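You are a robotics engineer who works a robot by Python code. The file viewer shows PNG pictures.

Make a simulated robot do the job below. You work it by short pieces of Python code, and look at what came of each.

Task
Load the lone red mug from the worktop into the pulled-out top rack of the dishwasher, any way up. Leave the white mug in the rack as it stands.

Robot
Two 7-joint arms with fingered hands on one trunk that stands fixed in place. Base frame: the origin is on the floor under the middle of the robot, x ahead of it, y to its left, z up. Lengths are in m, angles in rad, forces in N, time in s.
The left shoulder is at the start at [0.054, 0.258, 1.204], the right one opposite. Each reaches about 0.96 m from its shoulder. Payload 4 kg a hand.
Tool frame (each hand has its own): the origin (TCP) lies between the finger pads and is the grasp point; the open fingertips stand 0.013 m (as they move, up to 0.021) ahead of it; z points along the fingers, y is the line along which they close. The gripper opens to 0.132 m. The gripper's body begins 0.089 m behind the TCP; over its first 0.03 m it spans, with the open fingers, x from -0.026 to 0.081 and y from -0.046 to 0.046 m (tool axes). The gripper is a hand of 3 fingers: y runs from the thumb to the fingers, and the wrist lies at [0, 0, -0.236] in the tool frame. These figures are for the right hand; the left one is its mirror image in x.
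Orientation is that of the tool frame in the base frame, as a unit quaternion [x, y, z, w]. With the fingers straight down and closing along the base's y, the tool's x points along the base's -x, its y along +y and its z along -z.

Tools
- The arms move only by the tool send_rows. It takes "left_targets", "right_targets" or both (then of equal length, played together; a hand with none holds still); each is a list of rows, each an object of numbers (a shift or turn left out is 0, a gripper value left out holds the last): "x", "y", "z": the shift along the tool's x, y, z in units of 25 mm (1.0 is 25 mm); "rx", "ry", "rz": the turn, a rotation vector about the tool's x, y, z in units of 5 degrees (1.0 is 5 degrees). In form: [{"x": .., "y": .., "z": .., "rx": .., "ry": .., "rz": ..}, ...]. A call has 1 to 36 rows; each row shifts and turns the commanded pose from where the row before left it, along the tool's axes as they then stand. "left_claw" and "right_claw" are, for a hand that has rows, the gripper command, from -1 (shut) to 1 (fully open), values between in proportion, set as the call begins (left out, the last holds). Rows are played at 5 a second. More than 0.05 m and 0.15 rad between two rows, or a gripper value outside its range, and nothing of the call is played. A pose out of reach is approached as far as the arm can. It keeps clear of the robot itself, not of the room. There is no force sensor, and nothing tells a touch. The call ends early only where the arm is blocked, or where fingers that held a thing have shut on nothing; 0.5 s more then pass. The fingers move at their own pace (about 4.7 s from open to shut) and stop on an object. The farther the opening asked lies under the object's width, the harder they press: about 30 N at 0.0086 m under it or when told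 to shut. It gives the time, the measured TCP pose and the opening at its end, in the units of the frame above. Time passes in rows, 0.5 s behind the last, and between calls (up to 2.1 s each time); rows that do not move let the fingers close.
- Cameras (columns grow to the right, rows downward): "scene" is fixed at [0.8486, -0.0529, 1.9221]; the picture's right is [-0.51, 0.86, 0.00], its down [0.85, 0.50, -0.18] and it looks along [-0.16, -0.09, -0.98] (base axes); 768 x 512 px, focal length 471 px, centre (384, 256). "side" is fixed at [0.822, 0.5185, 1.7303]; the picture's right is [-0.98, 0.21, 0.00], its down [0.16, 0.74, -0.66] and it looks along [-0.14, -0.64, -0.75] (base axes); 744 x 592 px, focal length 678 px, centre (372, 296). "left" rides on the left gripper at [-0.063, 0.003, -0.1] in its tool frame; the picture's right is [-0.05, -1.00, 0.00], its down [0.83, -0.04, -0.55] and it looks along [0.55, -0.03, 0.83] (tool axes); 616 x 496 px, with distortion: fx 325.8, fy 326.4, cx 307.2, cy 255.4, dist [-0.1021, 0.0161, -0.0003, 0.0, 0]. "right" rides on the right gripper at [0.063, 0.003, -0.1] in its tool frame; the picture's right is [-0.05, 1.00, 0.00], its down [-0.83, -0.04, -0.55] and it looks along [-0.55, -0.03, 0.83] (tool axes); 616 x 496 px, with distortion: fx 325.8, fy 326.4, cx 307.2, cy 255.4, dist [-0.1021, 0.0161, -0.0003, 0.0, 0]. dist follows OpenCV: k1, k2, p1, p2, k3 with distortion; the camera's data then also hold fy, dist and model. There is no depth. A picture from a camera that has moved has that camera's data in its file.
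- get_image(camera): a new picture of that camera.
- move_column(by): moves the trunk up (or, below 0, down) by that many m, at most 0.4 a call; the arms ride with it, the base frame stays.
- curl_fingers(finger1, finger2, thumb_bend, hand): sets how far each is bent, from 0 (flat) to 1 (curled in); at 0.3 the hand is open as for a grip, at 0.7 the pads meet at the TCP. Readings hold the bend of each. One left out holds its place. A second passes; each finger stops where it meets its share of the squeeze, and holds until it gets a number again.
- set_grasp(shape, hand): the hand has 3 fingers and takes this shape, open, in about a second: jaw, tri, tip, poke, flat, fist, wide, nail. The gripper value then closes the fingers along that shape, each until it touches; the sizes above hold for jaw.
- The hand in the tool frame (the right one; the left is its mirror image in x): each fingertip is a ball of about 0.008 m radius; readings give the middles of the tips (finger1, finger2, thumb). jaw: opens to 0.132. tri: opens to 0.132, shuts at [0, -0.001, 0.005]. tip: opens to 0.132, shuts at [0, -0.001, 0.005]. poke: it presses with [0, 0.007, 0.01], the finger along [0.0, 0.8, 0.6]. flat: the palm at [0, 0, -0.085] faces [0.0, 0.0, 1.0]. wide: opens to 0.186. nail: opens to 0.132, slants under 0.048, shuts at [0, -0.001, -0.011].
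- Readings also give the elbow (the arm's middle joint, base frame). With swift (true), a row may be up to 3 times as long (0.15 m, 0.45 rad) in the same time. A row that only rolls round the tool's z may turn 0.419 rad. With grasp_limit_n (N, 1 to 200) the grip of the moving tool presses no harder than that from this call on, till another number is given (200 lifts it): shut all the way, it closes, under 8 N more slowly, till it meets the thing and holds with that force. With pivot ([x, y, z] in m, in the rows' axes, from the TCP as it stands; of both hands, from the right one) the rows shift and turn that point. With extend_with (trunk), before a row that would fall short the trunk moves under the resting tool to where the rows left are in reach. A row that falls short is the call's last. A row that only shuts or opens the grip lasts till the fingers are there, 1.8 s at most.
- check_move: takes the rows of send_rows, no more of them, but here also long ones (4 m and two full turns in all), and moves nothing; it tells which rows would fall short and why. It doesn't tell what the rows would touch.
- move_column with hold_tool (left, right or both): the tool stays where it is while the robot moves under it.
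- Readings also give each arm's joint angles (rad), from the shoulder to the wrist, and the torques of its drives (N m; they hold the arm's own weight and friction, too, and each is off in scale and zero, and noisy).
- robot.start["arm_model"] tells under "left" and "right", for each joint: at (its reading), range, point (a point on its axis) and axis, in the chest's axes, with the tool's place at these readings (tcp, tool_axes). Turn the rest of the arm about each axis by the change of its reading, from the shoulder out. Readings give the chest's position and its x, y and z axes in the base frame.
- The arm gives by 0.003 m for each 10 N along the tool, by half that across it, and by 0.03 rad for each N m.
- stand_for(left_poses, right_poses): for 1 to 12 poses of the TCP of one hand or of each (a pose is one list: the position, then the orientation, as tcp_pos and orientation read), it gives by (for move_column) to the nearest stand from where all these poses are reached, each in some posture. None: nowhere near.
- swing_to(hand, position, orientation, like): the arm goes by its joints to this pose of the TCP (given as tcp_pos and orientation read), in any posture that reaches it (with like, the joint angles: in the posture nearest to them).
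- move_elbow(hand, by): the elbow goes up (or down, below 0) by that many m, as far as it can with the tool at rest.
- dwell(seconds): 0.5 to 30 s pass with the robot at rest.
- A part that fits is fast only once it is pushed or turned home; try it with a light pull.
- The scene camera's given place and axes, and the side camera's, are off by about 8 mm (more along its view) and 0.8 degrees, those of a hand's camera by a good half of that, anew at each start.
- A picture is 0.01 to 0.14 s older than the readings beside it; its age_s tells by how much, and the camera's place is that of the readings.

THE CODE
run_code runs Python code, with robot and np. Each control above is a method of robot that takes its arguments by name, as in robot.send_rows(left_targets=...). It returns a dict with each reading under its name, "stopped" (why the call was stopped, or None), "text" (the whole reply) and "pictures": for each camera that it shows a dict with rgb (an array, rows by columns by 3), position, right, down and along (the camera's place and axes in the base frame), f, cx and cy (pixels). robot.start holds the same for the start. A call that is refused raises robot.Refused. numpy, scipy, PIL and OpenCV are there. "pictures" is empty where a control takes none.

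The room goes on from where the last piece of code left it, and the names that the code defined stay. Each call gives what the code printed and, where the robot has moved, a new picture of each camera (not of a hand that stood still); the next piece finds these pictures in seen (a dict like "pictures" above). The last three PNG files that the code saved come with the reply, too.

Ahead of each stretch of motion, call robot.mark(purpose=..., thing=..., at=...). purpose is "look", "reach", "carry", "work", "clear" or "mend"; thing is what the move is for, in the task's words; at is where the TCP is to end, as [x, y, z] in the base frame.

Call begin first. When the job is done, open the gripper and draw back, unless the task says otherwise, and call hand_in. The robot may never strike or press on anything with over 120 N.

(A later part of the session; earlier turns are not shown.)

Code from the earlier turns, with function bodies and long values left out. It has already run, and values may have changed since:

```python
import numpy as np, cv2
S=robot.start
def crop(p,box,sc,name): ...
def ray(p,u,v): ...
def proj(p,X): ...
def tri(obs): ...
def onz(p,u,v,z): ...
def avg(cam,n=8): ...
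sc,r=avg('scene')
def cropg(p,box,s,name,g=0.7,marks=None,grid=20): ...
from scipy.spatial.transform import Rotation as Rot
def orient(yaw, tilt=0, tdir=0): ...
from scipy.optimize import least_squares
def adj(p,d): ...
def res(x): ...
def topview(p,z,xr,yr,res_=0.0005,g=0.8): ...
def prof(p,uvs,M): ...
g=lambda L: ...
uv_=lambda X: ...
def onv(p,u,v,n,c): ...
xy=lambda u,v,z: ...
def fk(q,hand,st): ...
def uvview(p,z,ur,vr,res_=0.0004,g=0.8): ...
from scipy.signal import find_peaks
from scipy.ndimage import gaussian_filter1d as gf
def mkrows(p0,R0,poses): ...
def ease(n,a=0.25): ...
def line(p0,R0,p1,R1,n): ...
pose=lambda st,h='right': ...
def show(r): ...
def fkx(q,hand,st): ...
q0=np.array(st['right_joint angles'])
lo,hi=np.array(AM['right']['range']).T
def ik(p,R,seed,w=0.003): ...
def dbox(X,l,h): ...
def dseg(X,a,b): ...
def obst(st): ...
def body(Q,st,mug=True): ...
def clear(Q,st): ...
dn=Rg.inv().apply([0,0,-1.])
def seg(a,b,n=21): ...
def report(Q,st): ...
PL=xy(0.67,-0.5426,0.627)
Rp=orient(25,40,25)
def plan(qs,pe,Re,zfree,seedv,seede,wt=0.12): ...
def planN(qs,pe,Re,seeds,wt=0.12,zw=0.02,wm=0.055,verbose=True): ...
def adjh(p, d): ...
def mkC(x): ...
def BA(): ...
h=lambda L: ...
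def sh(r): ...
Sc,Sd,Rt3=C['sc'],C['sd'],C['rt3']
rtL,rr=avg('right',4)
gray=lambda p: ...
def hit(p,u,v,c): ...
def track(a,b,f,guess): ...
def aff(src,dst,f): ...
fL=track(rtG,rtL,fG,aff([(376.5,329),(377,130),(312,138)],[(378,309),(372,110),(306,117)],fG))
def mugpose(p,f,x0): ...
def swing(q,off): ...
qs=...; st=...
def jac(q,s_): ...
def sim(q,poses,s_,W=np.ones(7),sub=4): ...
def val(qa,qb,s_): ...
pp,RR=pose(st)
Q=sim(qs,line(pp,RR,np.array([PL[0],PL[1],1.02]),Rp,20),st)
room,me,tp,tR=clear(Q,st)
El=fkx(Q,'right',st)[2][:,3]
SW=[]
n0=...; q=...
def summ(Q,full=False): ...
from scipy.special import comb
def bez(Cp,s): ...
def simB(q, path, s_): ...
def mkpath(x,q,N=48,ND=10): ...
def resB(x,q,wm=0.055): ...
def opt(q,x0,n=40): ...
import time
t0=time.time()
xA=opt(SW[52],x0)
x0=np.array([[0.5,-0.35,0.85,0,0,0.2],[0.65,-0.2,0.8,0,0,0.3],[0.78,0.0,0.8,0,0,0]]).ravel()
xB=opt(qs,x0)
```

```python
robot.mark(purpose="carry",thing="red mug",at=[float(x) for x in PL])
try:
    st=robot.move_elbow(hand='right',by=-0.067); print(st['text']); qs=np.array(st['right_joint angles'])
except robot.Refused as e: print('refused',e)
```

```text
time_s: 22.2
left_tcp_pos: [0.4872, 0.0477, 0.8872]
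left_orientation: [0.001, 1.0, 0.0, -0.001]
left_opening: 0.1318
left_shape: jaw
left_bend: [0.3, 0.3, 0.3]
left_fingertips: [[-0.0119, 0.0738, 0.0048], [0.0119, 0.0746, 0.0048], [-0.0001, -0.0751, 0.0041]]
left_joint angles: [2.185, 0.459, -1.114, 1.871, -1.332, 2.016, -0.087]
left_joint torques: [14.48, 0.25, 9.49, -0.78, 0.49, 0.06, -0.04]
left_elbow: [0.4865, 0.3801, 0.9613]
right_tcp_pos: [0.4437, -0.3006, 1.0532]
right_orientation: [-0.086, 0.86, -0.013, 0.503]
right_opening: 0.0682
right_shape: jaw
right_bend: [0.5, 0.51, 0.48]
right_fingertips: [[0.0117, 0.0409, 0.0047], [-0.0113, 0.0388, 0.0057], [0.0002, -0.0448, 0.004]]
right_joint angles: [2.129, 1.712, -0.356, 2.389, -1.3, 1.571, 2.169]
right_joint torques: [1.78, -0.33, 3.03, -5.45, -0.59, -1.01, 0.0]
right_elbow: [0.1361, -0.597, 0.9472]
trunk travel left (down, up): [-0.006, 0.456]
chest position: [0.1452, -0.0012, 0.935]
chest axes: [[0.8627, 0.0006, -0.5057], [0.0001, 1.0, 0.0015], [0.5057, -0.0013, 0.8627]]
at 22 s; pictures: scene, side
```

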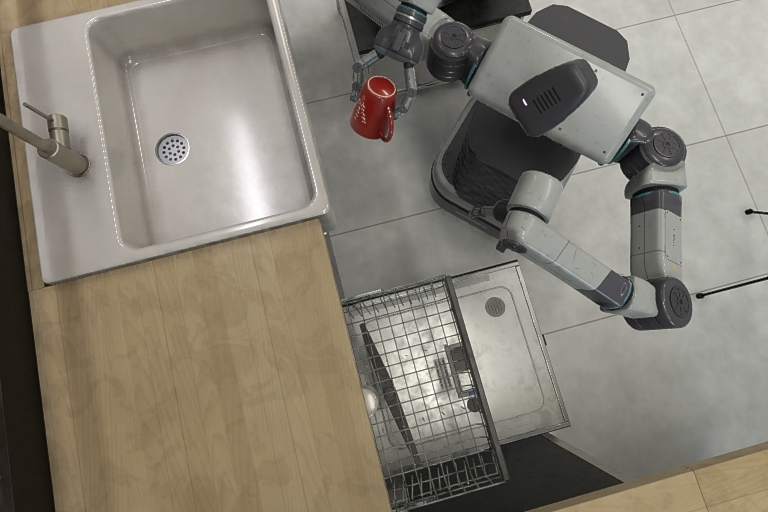

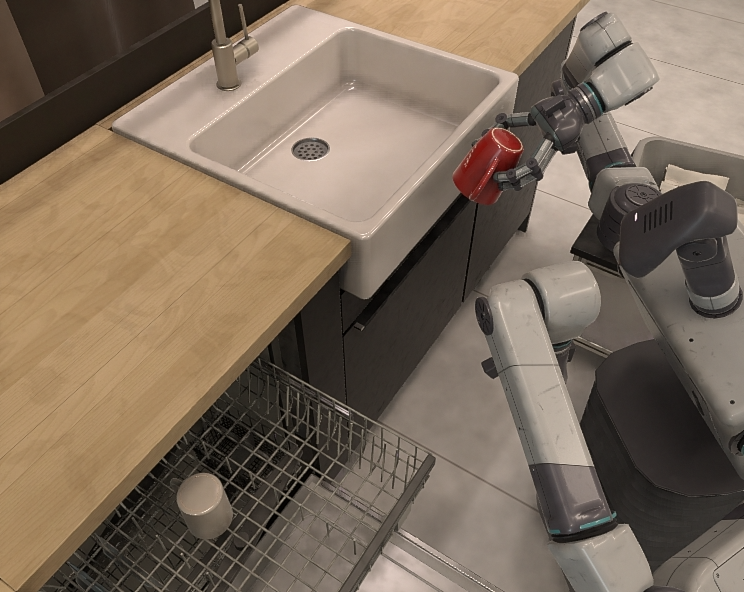

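```python
OB=obst(st)
def up(x,q):
    tp,tR,_,_=fkx(q,'right',st); a=np.r_[tp[0],(Rot.from_matrix(tR[0])*Rp.inv()).as_rotvec()]
    Cp=np.r_[[a],x.reshape(-1,6),[[PL[0],PL[1],0.8,0,0,0]]]; n=len(Cp)
    return np.array([k/n*Cp[k-1]+(1-k/n)*Cp[k] for k in range(1,n)]).ravel()
xA2=opt(qs,up(xA,qs),150); summ(simB(qs,mkpath(xA2,qs),st)[0],3)
xB2=opt(qs,up(xB,qs),150); summ(simB(qs,mkpath(xB2,qs),st)[0],3)
q=qs.copy(); n0=None
for i in range(40):
    tp_,tR_,Jm=jac(q,st); n=np.linalg.svd(Jm)[2][-1]
    n=n*np.sign(-n[1]) if n0 is None else n*np.sign(n@n0); n0=n
    if i%5==0: print(q.round(2),fkx(q,'right',st)[2][0,3])
    q=q+0.04*n
```

```text
cost 0.448
[ 2.13  1.71 -0.36] -> [ 1.62  0.12 -1.01  1.12 -2.48  1.11  1.97] room 0.023 part 3 [-0.08 -0.63  1.01] self 0.058 lim -0.03 tilt 36 len 1.39
   0 [ 2.13  1.71 -0.36  2.39 -1.3   1.57  2.17] [ 0.441 -0.299  1.056] [-0.32  -0.521  0.946] 0.08 3 0.137 12 21.0
   3 [ 2.37  0.83 -0.11  2.03 -1.49  1.96  2.09] [ 0.392 -0.219  1.225] [-0.077 -0.635  1.011] 0.023 3 0.075 15 36.0
   6 [ 2.49  0.67 -0.23  1.81 -1.53  1.89  1.94] [ 0.411 -0.174  1.287] [-0.03  -0.621  1.049] 0.063 3 0.086 15 35.0
   9 [ 2.49  0.6  -0.35  1.66 -1.57  1.9   1.84] [ 0.467 -0.152  1.287] [-0.005 -0.615  1.055] 0.071 3 0.104 15 28.0
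   12 [ 2.46  0.55 -0.47  1.55 -1.63  1.92  1.77] [ 0.538 -0.133  1.254] [ 0.018 -0.613  1.05 ] 0.067 3 0.103 15 18.0
   15 [ 2.42  0.48 -0.59  1.42 -1.69  1.92  1.69] [ 0.61  -0.107  1.209] [ 0.047 -0.608  1.04 ] 0.061 3 0.072 15 10.0
   18 [ 2.38  0.39 -0.68  1.27 -1.74  1.88  1.59] [ 0.673 -0.071  1.163] [ 0.082 -0.599  1.029] 0.056 3 0.064 15 5.0
   21 [ 2.33  0.29 -0.74  1.12 -1.77  1.8   1.48] [ 0.722 -0.025  1.12 ] [ 0.117 -0.584  1.017] 0.055 3 0.073 14 3.0
   24 [ 2.27  0.19 -0.76  1.01 -1.78  1.68  1.36] [0.758 0.028 1.082] [ 0.149 -0.568  0.999] 0.055 3 0.085 12 2.0
   27 [ 2.19  0.11 -0.77  0.95 -1.78  1.54  1.24] [0.781 0.082 1.045] [ 0.173 -0.554  0.973] 0.054 3 0.09 12 4.0
   30 [ 2.09  0.06 -0.77  0.96 -1.8   1.38  1.16] [0.796 0.13  1.005] [ 0.188 -0.545  0.938] 0.055 4 0.079 10 10.0
   33 [ 1.97  0.05 -0.79  1.03 -1.85  1.21  1.15] [0.807 0.166 0.96 ] [ 0.192 -0.541  0.897] 0.054 5 0.07 10 16.0
   36 [ 1.86  0.07 -0.85  1.13 -1.96  1.04  1.23] [0.818 0.184 0.907] [ 0.184 -0.542  0.857] 0.057 5 0.08 10 20.0
   39 [ 1.78  0.1  -0.92  1.22 -2.17  0.93  1.47] [0.831 0.182 0.851] [ 0.172 -0.545  0.829] 0.055 3 0.066 10 22.0
   42 [ 1.74  0.12 -0.97  1.28 -2.41  0.97  1.79] [0.846 0.16  0.801] [ 0.165 -0.546  0.816] 0.054 3 0.067 10 20.0
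   45 [ 1.76  0.11 -0.97  1.26 -2.5   1.14  1.97] [0.857 0.124 0.775] [ 0.169 -0.545  0.821] 0.055 3 0.074 10 12.0
   48 [ 1.85  0.09 -0.9   1.14 -2.37  1.36  1.94] [0.856 0.085 0.801] [ 0.178 -0.547  0.852] 0.052 5 0.089 10 1.0
   51 [ 1.77  0.11 -0.94  1.16 -2.4   1.29  1.95] [0.858 0.084 0.749] [ 0.17  -0.547  0.827] 0.051 5 0.1 10 1.0
   54 [ 1.7   0.12 -0.97  1.16 -2.43  1.22  1.96] [0.858 0.084 0.698] [ 0.162 -0.544  0.804] 0.052 5 0.122 10 1.0
   57 [ 1.64  0.12 -1.    1.13 -2.47  1.13  1.97] [0.858 0.084 0.647] [ 0.156 -0.538  0.783] 0.055 5 0.152 6 1.0
cost 1.046
[ 2.13  1.71 -0.36] -> [ 2.26  0.08 -2.1   1.05 -1.61  0.61  2.28] room 0.002 part 3 [-0.23 -0.6   0.94] self 0.056 lim 0.01 tilt 45 len 1.65
   0 [ 2.13  1.71 -0.36  2.39 -1.3   1.57  2.17] [ 0.441 -0.299  1.056] [-0.32  -0.521  0.946] 0.08 3 0.137 12 21.0
   3 [ 2.6   1.16 -0.55  2.14 -1.38  1.81  2.2 ] [ 0.416 -0.229  1.17 ] [-0.185 -0.608  1.013] 0.037 3 0.079 15 29.0
   6 [ 2.66  1.04 -0.55  1.97 -1.32  1.83  2.08] [ 0.399 -0.214  1.219] [-0.154 -0.61   1.039] 0.059 3 0.071 15 28.0
   9 [ 2.61  1.07 -0.51  1.92 -1.25  1.82  1.99] [ 0.394 -0.229  1.224] [-0.161 -0.612  1.028] 0.048 3 0.083 15 27.0
   12 [ 2.42  1.22 -0.43  2.   -1.17  1.72  1.92] [ 0.407 -0.242  1.188] [-0.195 -0.611  0.985] 0.014 3 0.087 15 25.0
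   15 [ 1.96  1.58 -0.27  2.19 -1.02  1.35  1.78] [ 0.44  -0.236  1.12 ] [-0.289 -0.555  0.947] 0.047 3 0.091 15 24.0
   18 [ 1.84  1.98 -0.61  2.43 -0.84  0.78  1.52] [ 0.486 -0.209  1.032] [-0.357 -0.457  0.972] 0.138 15 0.109 14 26.0
   21 [ 1.34  1.82 -0.46  2.5  -1.34  0.42  1.89] [ 0.547 -0.153  0.937] [-0.311 -0.523  0.985] 0.088 3 0.071 15 31.0
   24 [ 0.84  0.76 -0.2   2.42 -2.22  0.99  1.94] [ 0.61  -0.072  0.834] [-0.141 -0.545  0.688] 0.056 5 0.056 14 35.0
   27 [ 0.86  0.5  -0.49  2.11 -2.45  0.74  1.86] [0.679 0.017 0.745] [-0.072 -0.502  0.638] 0.083 9 0.077 10 39.0
   30 [ 0.95  0.29 -0.67  1.72 -2.47  0.48  1.77] [0.738 0.106 0.676] [ 0.004 -0.474  0.626] 0.109 8 0.122 10 43.0
   33 [ 1.15  0.13 -0.86  1.3  -2.31  0.25  1.69] [0.785 0.183 0.632] [ 0.082 -0.473  0.653] 0.131 6 0.189 10 45.0
   36 [ 1.44  0.04 -1.21  0.95 -1.95  0.07  1.69] [0.819 0.235 0.616] [ 0.152 -0.49   0.719] 0.11 5 0.189 4 43.0
   39 [ 1.79 -0.03 -1.72  0.83 -1.63  0.01  1.96] [0.831 0.259 0.628] [ 0.202 -0.504  0.812] 0.096 3 0.122 4 38.0
   42 [ 2.04 -0.01 -1.9   0.93 -1.52  0.18  2.12] [0.832 0.244 0.67 ] [ 0.208 -0.521  0.887] 0.079 3 0.11 4 30.0
   45 [ 2.25  0.09 -1.91  1.06 -1.47  0.5   2.16] [0.836 0.183 0.731] [ 0.186 -0.545  0.96 ] 0.06 3 0.108 10 17.0
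   48 [ 2.47  0.15 -1.96  1.09 -1.44  0.84  2.13] [0.856 0.083 0.802] [ 0.159 -0.548  1.029] 0.089 3 0.089 10 1.0
   51 [ 2.41  0.13 -2.    1.1  -1.49  0.77  2.18] [0.858 0.084 0.749] [ 0.166 -0.55   1.009] 0.072 5 0.1 10 1.0
   54 [ 2.35  0.12 -2.05  1.09 -1.55  0.7   2.23] [0.858 0.084 0.698] [ 0.174 -0.55   0.988] 0.059 5 0.122 10 1.0
   57 [ 2.28  0.09 -2.09  1.06 -1.6   0.63  2.27] [0.858 0.084 0.647] [ 0.183 -0.547  0.964] 0.055 5 0.145 6 1.0
[ 2.13  1.71 -0.36  2.39 -1.3   1.57  2.17] [ 0.1383 -0.5957  0.9456]
[ 2.27  1.66 -0.48  2.39 -1.32  1.62  2.18] [ 0.1545 -0.5974  0.9419]
[ 2.41  1.64 -0.61  2.39 -1.34  1.64  2.19] [ 0.163 -0.598  0.94 ]
[ 2.55  1.63 -0.75  2.39 -1.34  1.65  2.19] [ 0.1681 -0.5982  0.9389]
[ 2.7   1.62 -0.89  2.39 -1.35  1.66  2.2 ] [ 0.1717 -0.5983  0.9381]
[ 2.84  1.61 -1.03  2.39 -1.35  1.67  2.2 ] [ 0.1744 -0.5984  0.9375]
[ 2.98  1.61 -1.17  2.39 -1.36  1.68  2.2 ] [ 0.1766 -0.5984  0.937 ]
[ 3.12  1.61 -1.31  2.39 -1.36  1.68  2.2 ] [ 0.1786 -0.5984  0.9366]
at 22 s; pictures: none, as the robot has not moved
```

```python
robot.mark(purpose="carry",thing="red mug",at=[float(x) for x in PL])
try:
    st=robot.move_elbow(hand='right',by=-0.02); sh(st); qs=np.array(st['right_joint angles'])
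except robot.Refused as e: print('refused',e)
```

```text
{'stopped': None, 'time_s': 23.1, 'left_tcp_pos': [0.4872, 0.0477, 0.8869], 'right_tcp_pos': [0.4437, -0.3006, 1.0529], 'right_orientation': [-0.087, 0.86, -0.013, 0.502], 'right_opening': 0.0682, 'right_shape': 'jaw', 'right_bend': [0.5, 0.51, 0.48], 'right_fingertips': [[0.0117, 0.0409, 0.0047], [-0.0113, 0.0388, 0.0057], [0.0002, -0.0448, 0.004]], 'right_joint angles': [2.36, 1.648, -0.564, 2.386, -1.332, 1.634, 2.187], 'right_joint torques': [2.65, -3.02, 2.8, -5.45, -0.72, -0.97, -0.02], 'right_elbow': [0.1565, -0.596, 0.9422], 'chest position': [0.1443, -0.0018, 0.9348]}
at 23 s; pictures: scene, side
```

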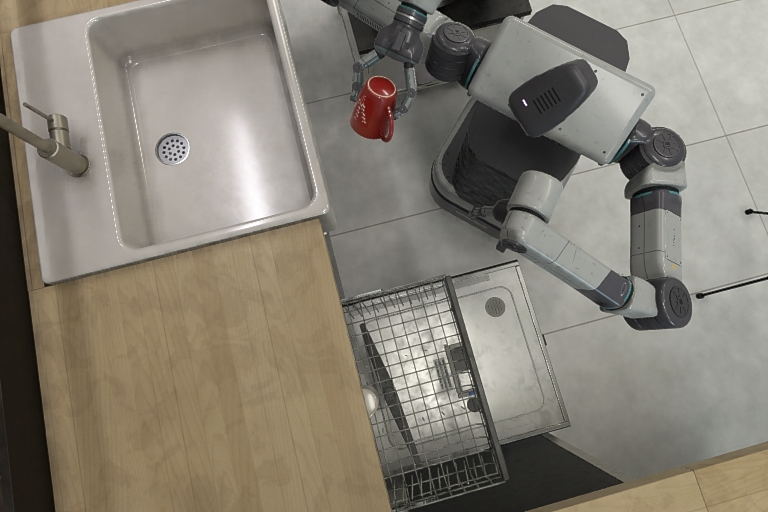

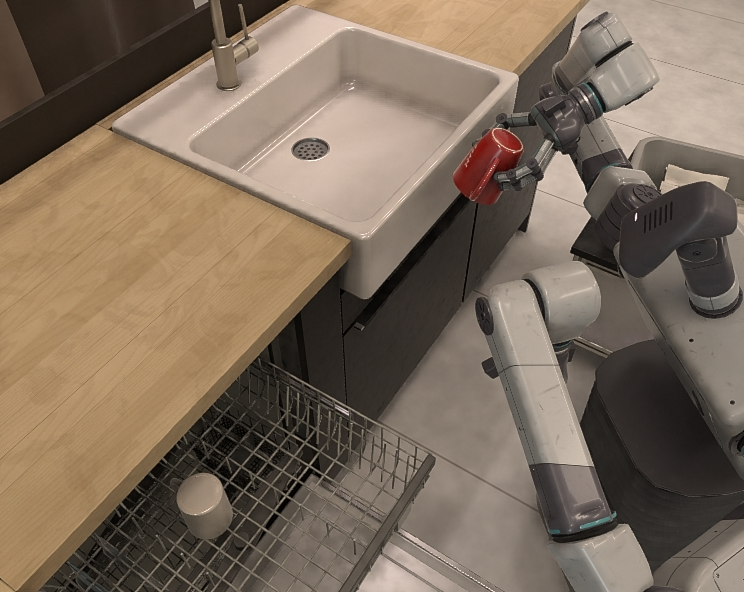

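```python
OB=obst(st)
def mkpath(x,q,N=60,ND=10):
    tp,tR,_,_=fkx(q,'right',st); a=np.r_[tp[0],(Rot.from_matrix(tR[0])*Rp.inv()).as_rotvec()]
    x=np.atleast_2d(x);B=len(x); e=np.array([PL[0],PL[1],0.80,0,0,0])
    Cp=np.concatenate([np.tile(a,(B,1,1)),x.reshape(B,-1,6),np.tile(e,(B,1,1))],1)
    pa=bez(Cp,(np.arange(1,N+1)/N)**1.25); d=np.tile(e,(B,ND,1)); d[:,:,2]=np.linspace(0.8,0.63,ND+1)[1:]
    return np.concatenate([pa,d],1)
xA3=opt(qs,xA,200); summ(simB(qs,mkpath(xA3,qs),st)[0],2); print(xA3.reshape(-1,6))
print('sink front', [uv_(onz(Sc,u,v,0.915)) for u,v in [(328.5,207),(291,52)]])
cropg(sc,(270,20,350,250),4,'a.png',marks=proj(Sc,np.array([xy(u,v,0.915) for u in np.arange(-0.2,0.27,0.05) for v in (-0.665,-0.68)])))
```

```text
cost 0.26
[ 2.36  1.65 -0.56] -> [ 2.23  0.09 -2.06  1.04 -1.66  0.64  2.27] room 0.034 part 3 [-0.25 -0.58  0.98] self 0.063 lim 0.07 tilt 31 len 1.19
   0 [ 2.36  1.65 -0.56  2.39 -1.33  1.63  2.19] [ 0.44  -0.3    1.056] [-0.307 -0.538  0.94 ] 0.063 3 0.138 12 21.0
   2 [ 2.44  1.94 -0.69  2.42 -1.13  1.38  1.96] [ 0.422 -0.303  1.053] [-0.359 -0.465  0.906] 0.127 15 0.146 14 24.0
   4 [ 2.6   2.11 -0.9   2.45 -0.96  1.29  1.68] [ 0.399 -0.304  1.047] [-0.373 -0.422  0.86 ] 0.137 15 0.151 14 26.0
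   6 [ 2.73  2.21 -1.06  2.44 -0.82  1.3   1.46] [ 0.378 -0.305  1.044] [-0.37  -0.405  0.824] 0.149 15 0.148 15 28.0
   8 [ 2.8   2.24 -1.16  2.41 -0.71  1.33  1.3 ] [ 0.36  -0.305  1.046] [-0.364 -0.403  0.805] 0.151 6 0.142 15 30.0
   10 [ 2.85  2.23 -1.22  2.38 -0.63  1.37  1.2 ] [ 0.346 -0.302  1.053] [-0.359 -0.412  0.8  ] 0.137 7 0.135 15 31.0
   12 [ 2.86  2.17 -1.26  2.34 -0.56  1.4   1.13] [ 0.337 -0.297  1.063] [-0.356 -0.428  0.808] 0.124 6 0.126 15 31.0
   14 [ 2.86  2.09 -1.27  2.3  -0.51  1.42  1.09] [ 0.333 -0.291  1.077] [-0.352 -0.45   0.824] 0.112 6 0.115 15 30.0
   16 [ 2.85  1.99 -1.26  2.24 -0.48  1.43  1.08] [ 0.334 -0.282  1.093] [-0.345 -0.476  0.848] 0.099 5 0.104 15 29.0
   18 [ 2.84  1.86 -1.24  2.18 -0.48  1.44  1.09] [ 0.341 -0.272  1.111] [-0.333 -0.504  0.878] 0.087 5 0.092 15 27.0
   20 [ 2.82  1.72 -1.21  2.11 -0.5   1.47  1.12] [ 0.352 -0.261  1.13 ] [-0.313 -0.532  0.91 ] 0.068 3 0.08 15 24.0
   22 [ 2.82  1.58 -1.2   2.02 -0.54  1.5   1.16] [ 0.368 -0.248  1.148] [-0.286 -0.558  0.944] 0.043 3 0.071 15 21.0
   24 [ 2.83  1.43 -1.19  1.92 -0.6   1.54  1.2 ] [ 0.388 -0.233  1.166] [-0.255 -0.578  0.977] 0.034 3 0.065 15 18.0
   26 [ 2.84  1.29 -1.21  1.82 -0.66  1.59  1.23] [ 0.412 -0.218  1.181] [-0.221 -0.592  1.008] 0.044 3 0.065 15 15.0
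   28 [ 2.86  1.16 -1.24  1.72 -0.71  1.63  1.25] [ 0.439 -0.202  1.193] [-0.189 -0.598  1.036] 0.062 3 0.069 15 12.0
   30 [ 2.88  1.05 -1.28  1.62 -0.77  1.66  1.26] [ 0.469 -0.185  1.201] [-0.158 -0.599  1.061] 0.083 3 0.079 15 9.0
   32 [ 2.89  0.95 -1.32  1.52 -0.82  1.69  1.27] [ 0.501 -0.168  1.204] [-0.129 -0.597  1.081] 0.102 3 0.093 15 7.0
   34 [ 2.89  0.85 -1.37  1.44 -0.87  1.69  1.28] [ 0.534 -0.15   1.202] [-0.102 -0.594  1.096] 0.118 3 0.099 15 6.0
   36 [ 2.88  0.77 -1.41  1.36 -0.91  1.68  1.3 ] [ 0.569 -0.132  1.194] [-0.076 -0.59   1.107] 0.129 3 0.083 15 5.0
   38 [ 2.86  0.71 -1.45  1.3  -0.95  1.66  1.32] [ 0.603 -0.114  1.18 ] [-0.052 -0.587  1.112] 0.135 3 0.069 15 5.0
   40 [ 2.83  0.65 -1.49  1.26 -0.99  1.61  1.35] [ 0.637 -0.096  1.159] [-0.03  -0.586  1.112] 0.135 3 0.063 15 6.0
   42 [ 2.79  0.6  -1.53  1.23 -1.02  1.55  1.39] [ 0.671 -0.078  1.132] [-0.01  -0.586  1.107] 0.131 3 0.067 15 6.0
   44 [ 2.74  0.57 -1.56  1.22 -1.05  1.47  1.44] [ 0.703 -0.061  1.1  ] [ 0.007 -0.589  1.099] 0.122 3 0.08 14 5.0
   46 [ 2.68  0.54 -1.6   1.22 -1.08  1.38  1.5 ] [ 0.733 -0.043  1.062] [ 0.023 -0.592  1.087] 0.11 3 0.094 14 5.0
   48 [ 2.63  0.51 -1.63  1.22 -1.12  1.28  1.57] [ 0.76  -0.026  1.021] [ 0.038 -0.596  1.072] 0.095 3 0.106 12 5.0
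   50 [ 2.57  0.49 -1.67  1.23 -1.17  1.17  1.64] [ 0.785 -0.008  0.978] [ 0.052 -0.599  1.057] 0.08 3 0.111 10 6.0
   52 [ 2.51  0.46 -1.71  1.23 -1.22  1.06  1.72] [0.806 0.009 0.933] [ 0.067 -0.599  1.042] 0.066 3 0.104 10 6.0
   54 [ 2.47  0.41 -1.75  1.22 -1.28  0.96  1.81] [0.825 0.027 0.891] [ 0.084 -0.597  1.029] 0.057 3 0.104 10 7.0
   56 [ 2.44  0.35 -1.8   1.2  -1.35  0.88  1.91] [0.84  0.045 0.852] [ 0.104 -0.589  1.021] 0.055 3 0.108 10 6.0
   58 [ 2.43  0.27 -1.86  1.15 -1.42  0.84  2.02] [0.851 0.064 0.821] [ 0.129 -0.575  1.018] 0.063 3 0.102 10 4.0
   60 [ 2.44  0.15 -1.91  1.08 -1.49  0.86  2.13] [0.858 0.084 0.801] [ 0.159 -0.55   1.021] 0.083 3 0.09 10 1.0
   62 [ 2.4   0.15 -1.94  1.09 -1.52  0.82  2.16] [0.858 0.084 0.766] [ 0.163 -0.552  1.008] 0.072 5 0.096 10 1.0
   64 [ 2.36  0.14 -1.97  1.09 -1.55  0.77  2.19] [0.858 0.084 0.732] [ 0.167 -0.553  0.994] 0.061 5 0.107 10 1.0
   66 [ 2.32  0.13 -2.    1.08 -1.59  0.72  2.22] [0.858 0.084 0.698] [ 0.172 -0.552  0.98 ] 0.054 5 0.123 10 1.0
   68 [ 2.28  0.11 -2.03  1.07 -1.62  0.68  2.25] [0.858 0.084 0.664] [ 0.177 -0.551  0.964] 0.051 5 0.143 10 1.0
   70 [ 2.23  0.09 -2.06  1.04 -1.66  0.64  2.27] [0.858 0.084 0.63 ] [ 0.183 -0.548  0.948] 0.052 4 0.143 6 1.0
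[[ 0.0931 -0.3447  0.9353  1.0474 -0.8803  1.8276]
 [ 0.6168 -0.0966  1.6808 -1.2594  0.4244  0.6171]
 [ 0.8261 -0.0411  0.884   0.5373  0.1104  0.3548]]
sink front [array([ 0.2415, -0.6721,  0.915 ]), array([-0.1504, -0.672 ,  0.915 ])]
at 23 s; pictures: a.png
```

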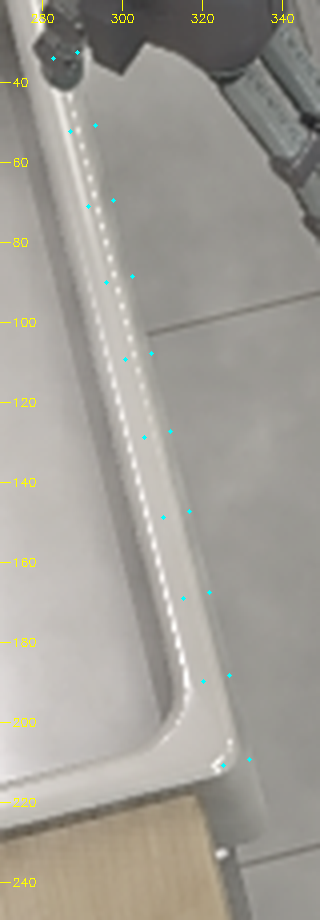

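```python
def resB(x,q):
    pa=mkpath(x,q); Q=simB(q,pa,st); B,N,_=Q.shape
    room,me,tp,tR=clear(Q.reshape(-1,7),st); f=lambda a:a.reshape(B,-1)
    return np.concatenate([f(np.diff(tp.reshape(B,N,3),axis=1))*3,f(np.diff(Q,axis=1))*0.4,f(np.diff(pa[:,:,3:],axis=1))*1.0,0.10*f(tR@dn-[0,0,-1]),
        8*f(np.maximum(0,0.05-room)),8*f(np.maximum(0,0.06-me)),2*f(np.maximum(0,np.maximum(lo+0.08-Q,Q-hi+0.08))),10*f(np.maximum(0,np.diff(Q[:,:30,1],axis=1)))],1)
xA4=opt(qs,xA,200); Q4=simB(qs,mkpath(xA4,qs),st)[0]; summ(Q4,2); print(xA4.reshape(-1,6))
```

```text
cost 0.372
[ 2.36  1.65 -0.56] -> [ 2.17  0.12 -1.93  1.04 -1.77  0.7   2.26] room 0.029 part 3 [-0.24 -0.59  0.98] self 0.057 lim 0.08 tilt 27 len 1.70
   0 [ 2.36  1.65 -0.56  2.39 -1.33  1.63  2.19] [ 0.44  -0.3    1.056] [-0.307 -0.538  0.94 ] 0.063 3 0.138 12 21.0
   2 [ 2.41  1.65 -0.52  2.35 -1.15  1.68  2.11] [ 0.398 -0.288  1.066] [-0.309 -0.535  0.939] 0.065 3 0.124 14 18.0
   4 [ 2.46  1.55 -0.46  2.28 -0.98  1.79  2.1 ] [ 0.347 -0.271  1.079] [-0.289 -0.555  0.95 ] 0.048 3 0.104 15 14.0
   6 [ 2.56  1.34 -0.43  2.19 -0.85  1.91  2.22] [ 0.299 -0.25   1.097] [-0.238 -0.589  0.983] 0.029 3 0.08 15 10.0
   8 [ 2.68  1.18 -0.48  2.11 -0.73  1.93  2.33] [ 0.257 -0.227  1.117] [-0.198 -0.6    1.019] 0.047 3 0.065 15 7.0
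   10 [ 2.77  1.04 -0.52  2.03 -0.65  1.89  2.4 ] [ 0.223 -0.203  1.14 ] [-0.167 -0.6    1.053] 0.075 3 0.059 15 5.0
   12 [ 2.83  0.93 -0.56  1.96 -0.59  1.83  2.43] [ 0.198 -0.178  1.164] [-0.139 -0.595  1.08 ] 0.103 3 0.059 15 7.0
   14 [ 2.86  0.83 -0.6   1.88 -0.57  1.78  2.44] [ 0.183 -0.152  1.189] [-0.113 -0.588  1.103] 0.126 3 0.06 15 10.0
   16 [ 2.88  0.74 -0.64  1.81 -0.56  1.73  2.42] [ 0.178 -0.126  1.214] [-0.088 -0.579  1.12 ] 0.146 3 0.061 15 14.0
   18 [ 2.89  0.66 -0.68  1.73 -0.57  1.69  2.4 ] [ 0.184 -0.1    1.239] [-0.064 -0.571  1.133] 0.161 3 0.061 15 17.0
   20 [ 2.89  0.59 -0.72  1.64 -0.59  1.66  2.36] [ 0.198 -0.074  1.262] [-0.042 -0.562  1.143] 0.173 3 0.06 15 19.0
   22 [ 2.89  0.52 -0.76  1.55 -0.62  1.65  2.32] [ 0.221 -0.048  1.284] [-0.022 -0.554  1.15 ] 0.183 2 0.059 15 22.0
   24 [ 2.89  0.46 -0.8   1.45 -0.65  1.64  2.27] [ 0.252 -0.023  1.302] [-0.003 -0.545  1.156] 0.191 2 0.059 15 24.0
   26 [ 2.89  0.41 -0.85  1.35 -0.69  1.64  2.22] [0.289 0.    1.317] [ 0.014 -0.536  1.16 ] 0.198 2 0.059 15 25.0
   28 [ 2.89  0.36 -0.9   1.24 -0.74  1.65  2.16] [0.332 0.023 1.328] [ 0.031 -0.527  1.163] 0.205 2 0.064 15 26.0
   30 [ 2.89  0.3  -0.96  1.12 -0.78  1.65  2.1 ] [0.38  0.044 1.334] [ 0.047 -0.517  1.166] 0.212 2 0.074 15 27.0
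   32 [ 2.89  0.25 -1.02  1.01 -0.83  1.65  2.03] [0.43  0.064 1.334] [ 0.063 -0.506  1.167] 0.219 2 0.089 15 27.0
   34 [ 2.88  0.19 -1.07  0.89 -0.89  1.64  1.97] [0.483 0.081 1.329] [ 0.079 -0.495  1.167] 0.226 2 0.078 15 26.0
   36 [ 2.88  0.14 -1.13  0.77 -0.94  1.62  1.9 ] [0.536 0.097 1.318] [ 0.097 -0.483  1.166] 0.232 2 0.069 15 25.0
   38 [ 2.86  0.08 -1.19  0.67 -0.99  1.59  1.85] [0.588 0.11  1.3  ] [ 0.114 -0.473  1.161] 0.236 2 0.058 15 24.0
   40 [ 2.84  0.03 -1.25  0.58 -1.04  1.55  1.8 ] [0.639 0.122 1.276] [ 0.132 -0.464  1.154] 0.238 3 0.059 15 22.0
   42 [ 2.8  -0.02 -1.3   0.52 -1.09  1.5   1.76] [0.687 0.13  1.245] [ 0.149 -0.459  1.143] 0.233 3 0.062 2 20.0
   44 [ 2.76 -0.05 -1.36  0.5  -1.15  1.44  1.75] [0.731 0.136 1.208] [ 0.163 -0.458  1.13 ] 0.224 3 0.058 2 17.0
   46 [ 2.71 -0.05 -1.41  0.51 -1.2   1.36  1.75] [0.77  0.139 1.166] [ 0.173 -0.464  1.115] 0.209 3 0.06 13 14.0
   48 [ 2.65 -0.05 -1.47  0.56 -1.26  1.29  1.78] [0.803 0.139 1.119] [ 0.18  -0.474  1.098] 0.191 3 0.07 2 11.0
   50 [ 2.6  -0.03 -1.53  0.63 -1.32  1.21  1.82] [0.83  0.137 1.067] [ 0.183 -0.486  1.081] 0.17 3 0.075 10 9.0
   52 [ 2.55  0.   -1.59  0.71 -1.39  1.14  1.88] [0.85  0.131 1.013] [ 0.184 -0.5    1.064] 0.149 3 0.061 10 6.0
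   54 [ 2.5   0.03 -1.65  0.8  -1.45  1.07  1.94] [0.863 0.123 0.957] [ 0.182 -0.514  1.047] 0.121 15 0.059 10 4.0
   56 [ 2.45  0.07 -1.7   0.89 -1.51  1.02  2.01] [0.868 0.113 0.902] [ 0.177 -0.528  1.031] 0.107 3 0.07 10 3.0
   58 [ 2.41  0.12 -1.76  0.98 -1.56  0.97  2.07] [0.866 0.099 0.849] [ 0.17  -0.542  1.016] 0.086 3 0.09 10 2.0
   60 [ 2.37  0.17 -1.8   1.07 -1.59  0.93  2.13] [0.857 0.084 0.8  ] [ 0.159 -0.557  1.002] 0.066 3 0.09 10 1.0
   62 [ 2.33  0.17 -1.82  1.09 -1.63  0.88  2.16] [0.858 0.084 0.766] [ 0.161 -0.559  0.989] 0.057 3 0.096 10 1.0
   64 [ 2.3   0.16 -1.85  1.09 -1.67  0.83  2.19] [0.858 0.084 0.732] [ 0.164 -0.56   0.975] 0.049 5 0.107 10 1.0
   66 [ 2.26  0.15 -1.88  1.09 -1.7   0.79  2.22] [0.858 0.084 0.698] [ 0.168 -0.56   0.961] 0.043 5 0.123 10 1.0
   68 [ 2.21  0.14 -1.91  1.07 -1.73  0.75  2.24] [0.858 0.084 0.664] [ 0.173 -0.558  0.945] 0.043 4 0.143 10 1.0
   70 [ 2.17  0.12 -1.93  1.04 -1.77  0.7   2.26] [0.858 0.084 0.63 ] [ 0.177 -0.555  0.929] 0.045 3 0.147 6 1.0
[[-0.3286 -0.0735  1.2172  0.157   0.5995  1.9689]
 [ 0.7018  0.1917  1.7022  0.9369  0.4452  0.2408]
 [ 0.9312  0.1832  1.0755 -0.0003 -0.1985 -0.0057]]
at 23 s; pictures: none, as the robot has not moved
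```

```python
def roomd(X):
    return np.minimum.reduce([dbox(X,[-2,-2,0],[2,-0.692,0.912]),dbox(X,[-0.36,-2,0.71],[0.25,-0.681,0.914])-0.01])
def clear(Q,st):
    X,r,tp,tR=body(Q,st); room=roomd(X)-r
    _,_,J,A=fkx(Q,'right',st); a=A[:,3]; e1=A[:,2]; e2=np.cross(a,e1); ang=np.linspace(0,2*np.pi,24,endpoint=False)
    ring=0.046*(np.cos(ang)[None,:,None]*e1[:,None]+np.sin(ang)[None,:,None]*e2[:,None])
    cy=np.concatenate([J[:,3,None]+ring+s*a[:,None] for s in(-0.046,-0.023,0,0.023,0.046)],1)
    room[:,3]=roomd(cy).min(1)
    me=np.minimum.reduce([dseg(X,a,b)-rr for a,b,rr in OB])-r
    return room,me,tp,tR
def mkres(wl,wm):
  def resB(x,q):
    pa=mkpath(x,q); Q=simB(q,pa,st); B,N,_=Q.shape
    room,me,tp,tR=clear(Q.reshape(-1,7),st); f=lambda a:a.reshape(B,-1)
    return np.concatenate([f(np.diff(tp.reshape(B,N,3),axis=1))*wl,f(np.diff(Q,axis=1))*0.4,f(np.diff(pa[:,:,3:],axis=1))*1.2,0.10*f(tR@dn-[0,0,-1]),
        8*f(np.maximum(0,wm-room)),8*f(np.maximum(0,0.06-me)),2*f(np.maximum(0,np.maximum(lo+0.08-Q,Q-hi+0.08))),5*f(np.maximum(0,np.diff(Q[:,:30,1],axis=1)))],1)
  return resB
sols={}
for wl,wm in ((5,0.055),(8,0.06)):
    resB=mkres(wl,wm); x=opt(qs,xA,100); sols[wl]=x; summ(simB(qs,mkpath(x,qs),st)[0],3)
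```

```text
cost 0.376
[ 2.36  1.65 -0.56] -> [ 1.85  0.17 -1.38  1.08 -2.2   0.96  2.12] room 0.040 part 3 [-0.24 -0.59  0.98] self 0.059 lim 0.07 tilt 26 len 1.00
   0 [ 2.36  1.65 -0.56  2.39 -1.33  1.63  2.19] [ 0.44  -0.3    1.056] [-0.307 -0.538  0.94 ] 0.071 3 0.138 12 21.0
   3 [ 2.4   1.6  -0.51  2.39 -1.3   1.69  2.23] [ 0.418 -0.289  1.069] [-0.296 -0.548  0.945] 0.062 3 0.125 14 23.0
   6 [ 2.46  1.47 -0.46  2.37 -1.29  1.79  2.31] [ 0.398 -0.273  1.085] [-0.267 -0.572  0.961] 0.044 3 0.106 14 25.0
   9 [ 2.54  1.32 -0.47  2.35 -1.31  1.88  2.39] [ 0.389 -0.258  1.098] [-0.231 -0.592  0.984] 0.042 3 0.089 14 26.0
   12 [ 2.59  1.21 -0.52  2.31 -1.35  1.92  2.43] [ 0.393 -0.242  1.109] [-0.202 -0.603  1.004] 0.051 3 0.075 14 25.0
   15 [ 2.61  1.13 -0.59  2.27 -1.4   1.94  2.45] [ 0.411 -0.227  1.115] [-0.176 -0.61   1.018] 0.058 3 0.064 14 24.0
   18 [ 2.6   1.06 -0.66  2.22 -1.47  1.93  2.44] [ 0.44  -0.212  1.118] [-0.151 -0.616  1.027] 0.061 3 0.059 14 22.0
   21 [ 2.57  0.99 -0.74  2.15 -1.55  1.91  2.41] [ 0.479 -0.196  1.116] [-0.125 -0.622  1.03 ] 0.06 3 0.059 12 19.0
   24 [ 2.53  0.91 -0.82  2.06 -1.63  1.89  2.37] [ 0.525 -0.179  1.11 ] [-0.096 -0.626  1.032] 0.057 3 0.066 12 16.0
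   27 [ 2.5   0.83 -0.9   1.95 -1.7   1.86  2.32] [ 0.575 -0.161  1.1  ] [-0.064 -0.628  1.031] 0.055 3 0.076 10 12.0
   30 [ 2.47  0.74 -0.98  1.81 -1.76  1.83  2.26] [ 0.627 -0.141  1.086] [-0.031 -0.628  1.031] 0.054 3 0.09 10 9.0
   33 [ 2.44  0.64 -1.04  1.66 -1.81  1.79  2.2 ] [ 0.677 -0.12   1.068] [ 0.005 -0.623  1.03 ] 0.054 3 0.087 12 7.0
   36 [ 2.42  0.54 -1.09  1.5  -1.85  1.75  2.15] [ 0.723 -0.096  1.047] [ 0.04  -0.615  1.027] 0.056 3 0.084 12 6.0
   39 [ 2.4   0.44 -1.13  1.34 -1.88  1.71  2.09] [ 0.763 -0.071  1.023] [ 0.074 -0.604  1.023] 0.059 3 0.072 10 7.0
   42 [ 2.37  0.35 -1.17  1.21 -1.9   1.66  2.05] [ 0.795 -0.044  0.996] [ 0.105 -0.59   1.017] 0.062 3 0.063 10 8.0
   45 [ 2.33  0.27 -1.19  1.1  -1.92  1.6   2.02] [ 0.818 -0.016  0.968] [ 0.131 -0.577  1.007] 0.055 15 0.06 10 8.0
   48 [ 2.3   0.2  -1.21  1.04 -1.94  1.54  2.01] [0.834 0.011 0.937] [ 0.15  -0.567  0.994] 0.059 15 0.059 10 8.0
   51 [ 2.25  0.17 -1.22  1.02 -1.97  1.47  2.02] [0.842 0.037 0.905] [ 0.162 -0.561  0.978] 0.07 3 0.061 10 7.0
   54 [ 2.19  0.15 -1.24  1.04 -1.99  1.39  2.04] [0.846 0.059 0.871] [ 0.168 -0.56   0.959] 0.064 4 0.068 10 5.0
   57 [ 2.13  0.16 -1.26  1.08 -2.03  1.29  2.06] [0.849 0.076 0.836] [ 0.169 -0.562  0.938] 0.053 4 0.084 10 3.0
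   60 [ 2.06  0.17 -1.27  1.09 -2.05  1.19  2.05] [0.858 0.084 0.8  ] [ 0.166 -0.566  0.915] 0.043 4 0.091 10 1.0
   63 [ 2.    0.18 -1.31  1.12 -2.1   1.12  2.08] [0.858 0.084 0.749] [ 0.162 -0.568  0.891] 0.04 4 0.101 10 1.0
   66 [ 1.93  0.19 -1.34  1.11 -2.14  1.06  2.1 ] [0.858 0.084 0.698] [ 0.16  -0.566  0.869] 0.042 4 0.123 10 1.0
   69 [ 1.87  0.18 -1.37  1.09 -2.18  0.98  2.12] [0.858 0.084 0.647] [ 0.159 -0.562  0.846] 0.045 4 0.154 10 1.0
cost 0.813
[ 2.36  1.65 -0.56] -> [ 1.84  0.17 -1.37  1.08 -2.21  0.96  2.11] room 0.029 part 3 [-0.22 -0.6   0.97] self 0.058 lim 0.06 tilt 25 len 0.94
   0 [ 2.36  1.65 -0.56  2.39 -1.33  1.63  2.19] [ 0.44  -0.3    1.056] [-0.307 -0.538  0.94 ] 0.071 3 0.138 12 21.0
   3 [ 2.4   1.41 -0.53  2.34 -1.42  1.79  2.29] [ 0.443 -0.276  1.079] [-0.247 -0.586  0.964] 0.033 3 0.115 12 23.0
   6 [ 2.49  1.19 -0.58  2.28 -1.51  1.9   2.36] [ 0.452 -0.247  1.104] [-0.188 -0.612  0.995] 0.035 3 0.09 12 24.0
   9 [ 2.55  1.05 -0.66  2.21 -1.58  1.94  2.39] [ 0.467 -0.22   1.123] [-0.145 -0.62   1.021] 0.053 3 0.071 12 25.0
   12 [ 2.58  0.94 -0.72  2.14 -1.65  1.94  2.39] [ 0.488 -0.195  1.136] [-0.112 -0.621  1.038] 0.067 3 0.06 12 24.0
   15 [ 2.58  0.86 -0.78  2.06 -1.7   1.93  2.38] [ 0.514 -0.173  1.14 ] [-0.084 -0.621  1.046] 0.074 3 0.058 12 22.0
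   18 [ 2.56  0.79 -0.84  1.98 -1.74  1.91  2.35] [ 0.546 -0.155  1.137] [-0.06  -0.622  1.049] 0.075 3 0.065 11 19.0
   21 [ 2.53  0.74 -0.89  1.89 -1.78  1.89  2.32] [ 0.581 -0.138  1.127] [-0.037 -0.622  1.048] 0.073 3 0.07 10 16.0
   24 [ 2.5   0.68 -0.94  1.8  -1.8   1.86  2.28] [ 0.617 -0.123  1.111] [-0.014 -0.621  1.044] 0.069 3 0.075 14 12.0
   27 [ 2.47  0.62 -0.99  1.69 -1.82  1.83  2.23] [ 0.654 -0.109  1.091] [ 0.009 -0.619  1.038] 0.064 3 0.073 14 9.0
   30 [ 2.44  0.56 -1.04  1.57 -1.84  1.81  2.19] [ 0.69  -0.095  1.067] [ 0.033 -0.615  1.032] 0.06 3 0.069 12 6.0
   33 [ 2.41  0.49 -1.08  1.45 -1.86  1.79  2.14] [ 0.723 -0.08   1.042] [ 0.058 -0.609  1.026] 0.059 3 0.073 12 7.0
   36 [ 2.38  0.41 -1.11  1.33 -1.87  1.76  2.1 ] [ 0.753 -0.064  1.016] [ 0.083 -0.6    1.02 ] 0.058 3 0.066 10 9.0
   39 [ 2.36  0.34 -1.14  1.21 -1.89  1.73  2.06] [ 0.778 -0.046  0.991] [ 0.108 -0.59   1.014] 0.061 3 0.061 10 11.0
   42 [ 2.33  0.27 -1.17  1.11 -1.9   1.69  2.03] [ 0.799 -0.025  0.966] [ 0.13  -0.578  1.007] 0.062 15 0.059 10 12.0
   45 [ 2.31  0.2  -1.19  1.03 -1.92  1.65  2.01] [ 0.814 -0.004  0.942] [ 0.149 -0.566  1.   ] 0.063 15 0.059 10 13.0
   48 [ 2.28  0.16 -1.2   0.99 -1.94  1.6   2.01] [0.825 0.019 0.918] [ 0.163 -0.557  0.99 ] 0.071 15 0.059 10 13.0
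   51 [ 2.24  0.13 -1.21  0.98 -1.97  1.53  2.02] [0.833 0.041 0.895] [ 0.173 -0.552  0.978] 0.08 3 0.06 10 11.0
   54 [ 2.2   0.12 -1.23  1.01 -2.    1.45  2.04] [0.839 0.061 0.869] [ 0.177 -0.552  0.962] 0.072 4 0.065 10 8.0
   57 [ 2.14  0.13 -1.24  1.05 -2.03  1.34  2.05] [0.846 0.077 0.838] [ 0.174 -0.557  0.94 ] 0.059 4 0.081 10 5.0
   60 [ 2.05  0.17 -1.25  1.1  -2.07  1.2   2.05] [0.858 0.084 0.8  ] [ 0.166 -0.565  0.912] 0.043 4 0.09 10 1.0
   63 [ 1.99  0.18 -1.29  1.12 -2.11  1.13  2.08] [0.858 0.084 0.749] [ 0.162 -0.567  0.888] 0.041 4 0.101 10 1.0
   66 [ 1.92  0.18 -1.32  1.12 -2.15  1.06  2.1 ] [0.858 0.084 0.698] [ 0.16  -0.566  0.866] 0.042 4 0.123 10 1.0
   69 [ 1.86  0.18 -1.36  1.09 -2.19  0.99  2.11] [0.858 0.084 0.647] [ 0.159 -0.561  0.844] 0.046 4 0.154 10 1.0
at 23 s; pictures: none, as the robot has not moved
```

```python
x=sols[5]
pa=mkpath(x,qs,N=400,ND=1)[0][:400]; Qf=simB(qs,pa[None],st)[0]
tp0,tR0,_,_=fkx(qs,'right',st); a0=np.r_[tp0[0],(Rot.from_matrix(tR0[0])*Rp.inv()).as_rotvec()]
pa=np.r_[[a0],pa]
ds=np.sqrt(np.sum(np.diff(pa[:,:3],axis=0)**2,1)+0.2**2*np.sum(np.diff(Qf,axis=0)**2,1)); sL=np.r_[0,np.cumsum(ds)]/ds.sum()
ss=ease(34,0.18); PA=np.array([np.interp(ss,sL,pa[:,k]) for k in range(6)]).T
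pp,RR=pose(st); d0=pp-tp0[0]; w0=(RR*Rot.from_matrix(tR0[0]).inv()).as_rotvec(); print(d0,w0)
ps=[(p[:3]+d0*(1-s),Rot.from_rotvec(w0*(1-s))*Rot.from_rotvec(p[3:])*Rp) for p,s in zip(PA,ss)]
rows=mkrows(pp,RR,ps)
print(max(np.linalg.norm([r_['x'],r_['y'],r_['z']]) for r_ in rows)*25,max(np.linalg.norm([r_['rx'],r_['ry'],r_['rz']]) for r_ in rows)*5)
rng=np.random.default_rng(0)
for i in range(6):
    dp=rng.normal(0,0.003,3);dw=rng.normal(0,0.008,3)
    summ(sim(qs,[(p[:3]+dp,Rot.from_rotvec(dw)*Rot.from_rotvec(p[3:])*Rp) for p in PA],st))
print(robot.check_move(right_targets=rows)['text'])
```

```text
[ 0.0033 -0.0001 -0.0032] [0.0023 0.0036 0.0026]
32.18393414948814 2.1694064614309765
[ 2.36  1.65 -0.56] -> [ 2.07  0.17 -1.27  1.1  -2.05  1.19  2.05] room 0.042 part 4 [ 0.17 -0.57  0.92] self 0.059 lim 0.08 tilt 26 len 0.83
[ 2.36  1.65 -0.56] -> [ 2.07  0.15 -1.28  1.07 -2.06  1.18  2.04] room 0.041 part 3 [-0.25 -0.58  0.97] self 0.057 lim 0.08 tilt 26 len 0.82
[ 2.36  1.65 -0.56] -> [ 2.06  0.19 -1.28  1.13 -2.06  1.19  2.08] room 0.041 part 4 [ 0.16 -0.57  0.91] self 0.051 lim 0.07 tilt 26 len 0.83
[ 2.36  1.65 -0.56] -> [ 2.06  0.17 -1.27  1.09 -2.05  1.17  2.06] room 0.042 part 3 [-0.26 -0.58  0.97] self 0.057 lim 0.09 tilt 26 len 0.83
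[ 2.36  1.65 -0.56] -> [ 2.06  0.16 -1.27  1.08 -2.06  1.19  2.04] room 0.042 part 3 [-0.23 -0.59  0.98] self 0.059 lim 0.08 tilt 26 len 0.82
[ 2.36  1.65 -0.56] -> [ 2.06  0.18 -1.27  1.11 -2.05  1.19  2.06] room 0.041 part 4 [ 0.16 -0.57  0.91] self 0.058 lim 0.08 tilt 26 len 0.83
every row is in reach
right fingertips at the last pose, as now bent (base frame): [[0.837, 0.117, 0.788], [0.855, 0.123, 0.803], [0.881, 0.042, 0.797]]
at 23 s; pictures: scene, side
```

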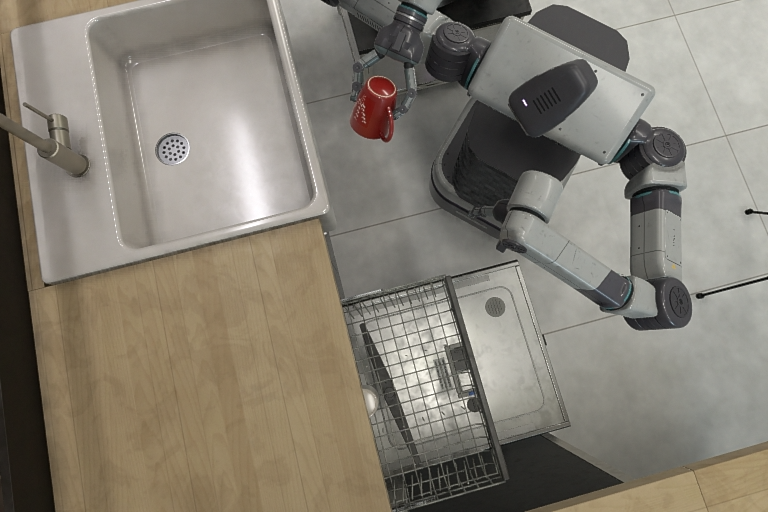

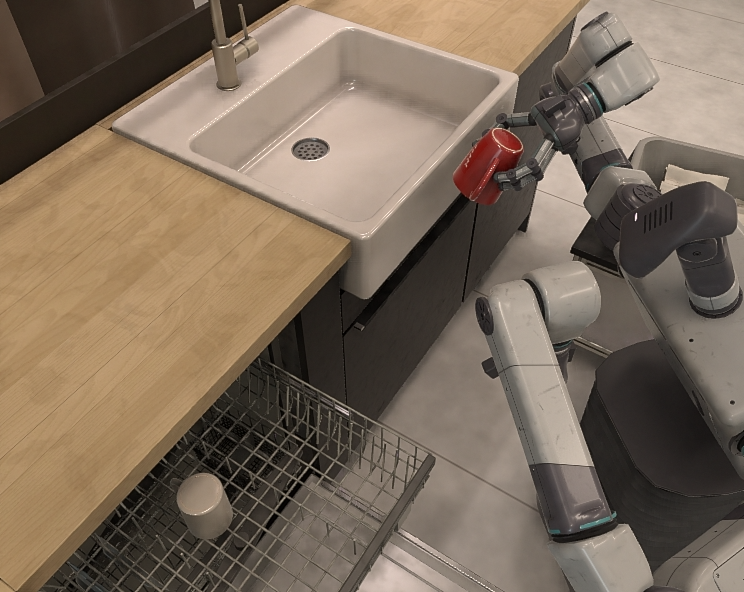

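```python
robot.mark(purpose="carry",thing="red mug",at=[float(x) for x in PL])
st=robot.send_rows(right_targets=rows); sh(st); qs=np.array(st['right_joint angles']); print(ps[-1][0],ps[-1][1].as_quat())
```

```text
{'stopped': None, 'time_s': 31.0, 'left_tcp_pos': [0.4869, 0.0495, 0.8868], 'right_tcp_pos': [0.859, 0.0838, 0.8014], 'right_orientation': [-0.204, 0.917, 0.073, 0.335], 'right_opening': 0.0682, 'right_shape': 'jaw', 'right_bend': [0.5, 0.51, 0.48], 'right_fingertips': [[0.0117, 0.0409, 0.0047], [-0.0113, 0.0388, 0.0057], [0.0002, -0.0448, 0.004]], 'right_joint angles': [2.103, 0.187, -1.311, 1.114, -2.016, 1.18, 2.075], 'right_joint torques': [26.74, 1.12, 9.14, 2.87, 0.44, -0.94, -0.07], 'right_elbow': [0.5148, -0.2901, 0.9249], "right joints allow a turn about the tool's z of": [1.047, -5.061], 'chest position': [0.147, 0.0001, 0.9341]}
[0.8581 0.084  0.8   ] [-0.2034  0.9174  0.074   0.3339]
at 31 s; pictures: scene, right, side
```

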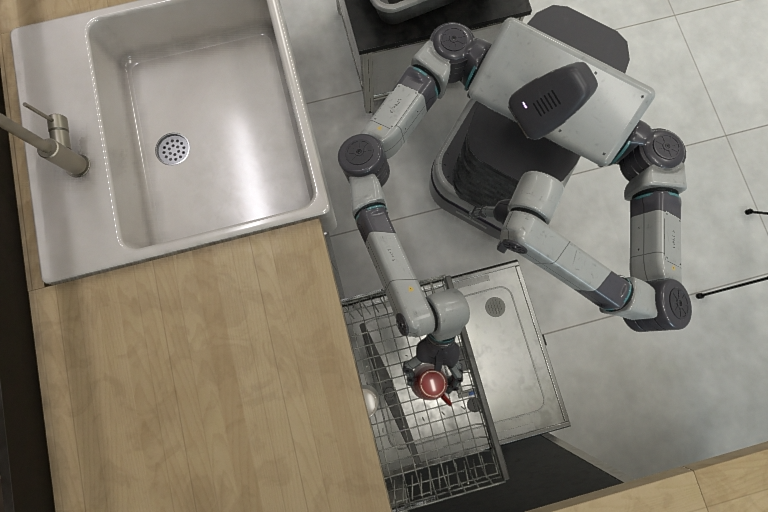

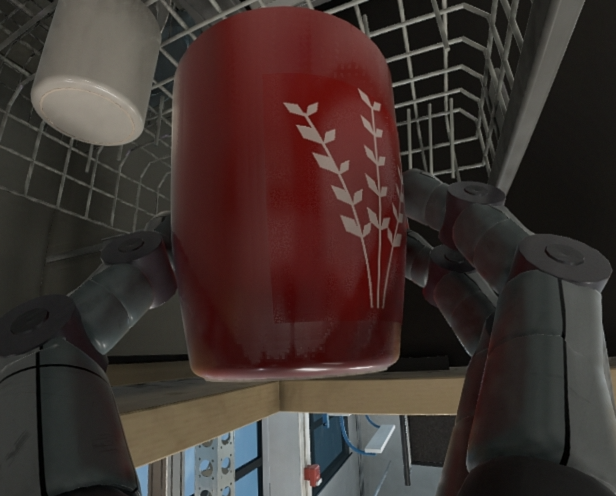

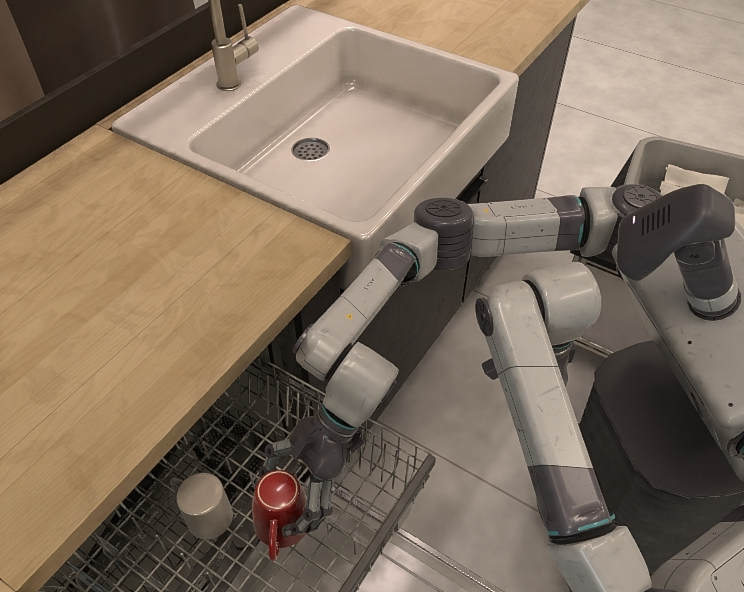

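```python
rtH,_=avg('right',4); scH,_=avg('scene',4); sdH,_=avg('side',4)
pp,RR=pose(st); fH=track(rtL,rtH,fL,0); print('slip px',np.median(fH-fL,axis=0))
xm,e=mugpose(rtH,fH,np.r_[pp,0,0,-0.4]); Rm=Rot.from_rotvec(xm[3:]); top=xm[:3]+Rm.apply([0,0,0.0505]); print(xm,e,'axis',Rm.apply([0,0,1]),'top',top,proj(Sc,top),proj(Sd,top))
ang=np.linspace(0,2*np.pi,16,endpoint=False); ring=lambda r,z:xm[:3]+Rm.apply(np.c_[r*np.cos(ang),r*np.sin(ang),np.full(16,z)])
mk=np.r_[[top],ring(0.0275,0.0505),ring(0.0428,-0.053)]
cropg(scH,(395,350,475,420),12,'a.png',marks=proj(Sc,mk)); cropg(sdH,(240,455,340,570),8,'b.png',marks=proj(Sd,mk))
def wires(p,z,sign,ur,vr):
    im,us,vs=uvview(p,z,ur,vr,0.0002); gI=im.mean(2)
    a=gI.mean(1);a=sign*(gf(a,4)-gf(a,30)); b=gI.mean(0);b=sign*(gf(b,4)-gf(b,30))
    return us[find_peaks(a,height=a.max()*.35,distance=100)[0]],vs[find_peaks(b,height=b.max()*.35,distance=100)[0]]
for z in (0.564,0.568,0.572):
    a=wires(Sc,z,-1,(0.53,0.74),(-0.645,-0.545));b=wires(Sd,z,1,(0.53,0.74),(-0.645,-0.545)); print(z,a,b)
print(wires(Sc,0.568,-1,(0.53,0.80),(-0.62,-0.47)))
```

```text
slip px [[-0.3232 -0.494 ]]
[ 0.8607  0.0807  0.7945  0.0026 -0.0386 -0.375 ] 0.39893973030751795 axis [-0.0382  0.0046  0.9993] top [0.8587 0.0809 0.845 ] [[432.4408 384.0236]] [[276.9338 488.8927]]
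0.564 (array([0.548 , 0.583 , 0.618 , 0.6528, 0.6878, 0.7228]), array([-0.6286, -0.593 , -0.558 ])) (array([0.5456, 0.581 , 0.6162, 0.6512, 0.6864, 0.7216]), array([-0.6286, -0.5936]))
0.568 (array([0.548 , 0.583 , 0.6178, 0.6526, 0.6874, 0.7222]), array([-0.6286, -0.5932, -0.5582])) (array([0.547 , 0.5822, 0.6174, 0.6522, 0.6872, 0.7224]), array([-0.6272, -0.5924]))
0.572 (array([0.548 , 0.5828, 0.6176, 0.6524, 0.6872, 0.7218]), array([-0.6286, -0.5932, -0.5586])) (array([0.5484, 0.5836, 0.6184, 0.6532, 0.6882, 0.7232]), array([-0.6256, -0.591 ]))
(array([0.5476, 0.5826, 0.6174, 0.6524, 0.6872, 0.722 , 0.7568, 0.7916]), array([-0.593 , -0.5582, -0.5232, -0.4886]))
at 31 s; pictures: a.png, b.png
```

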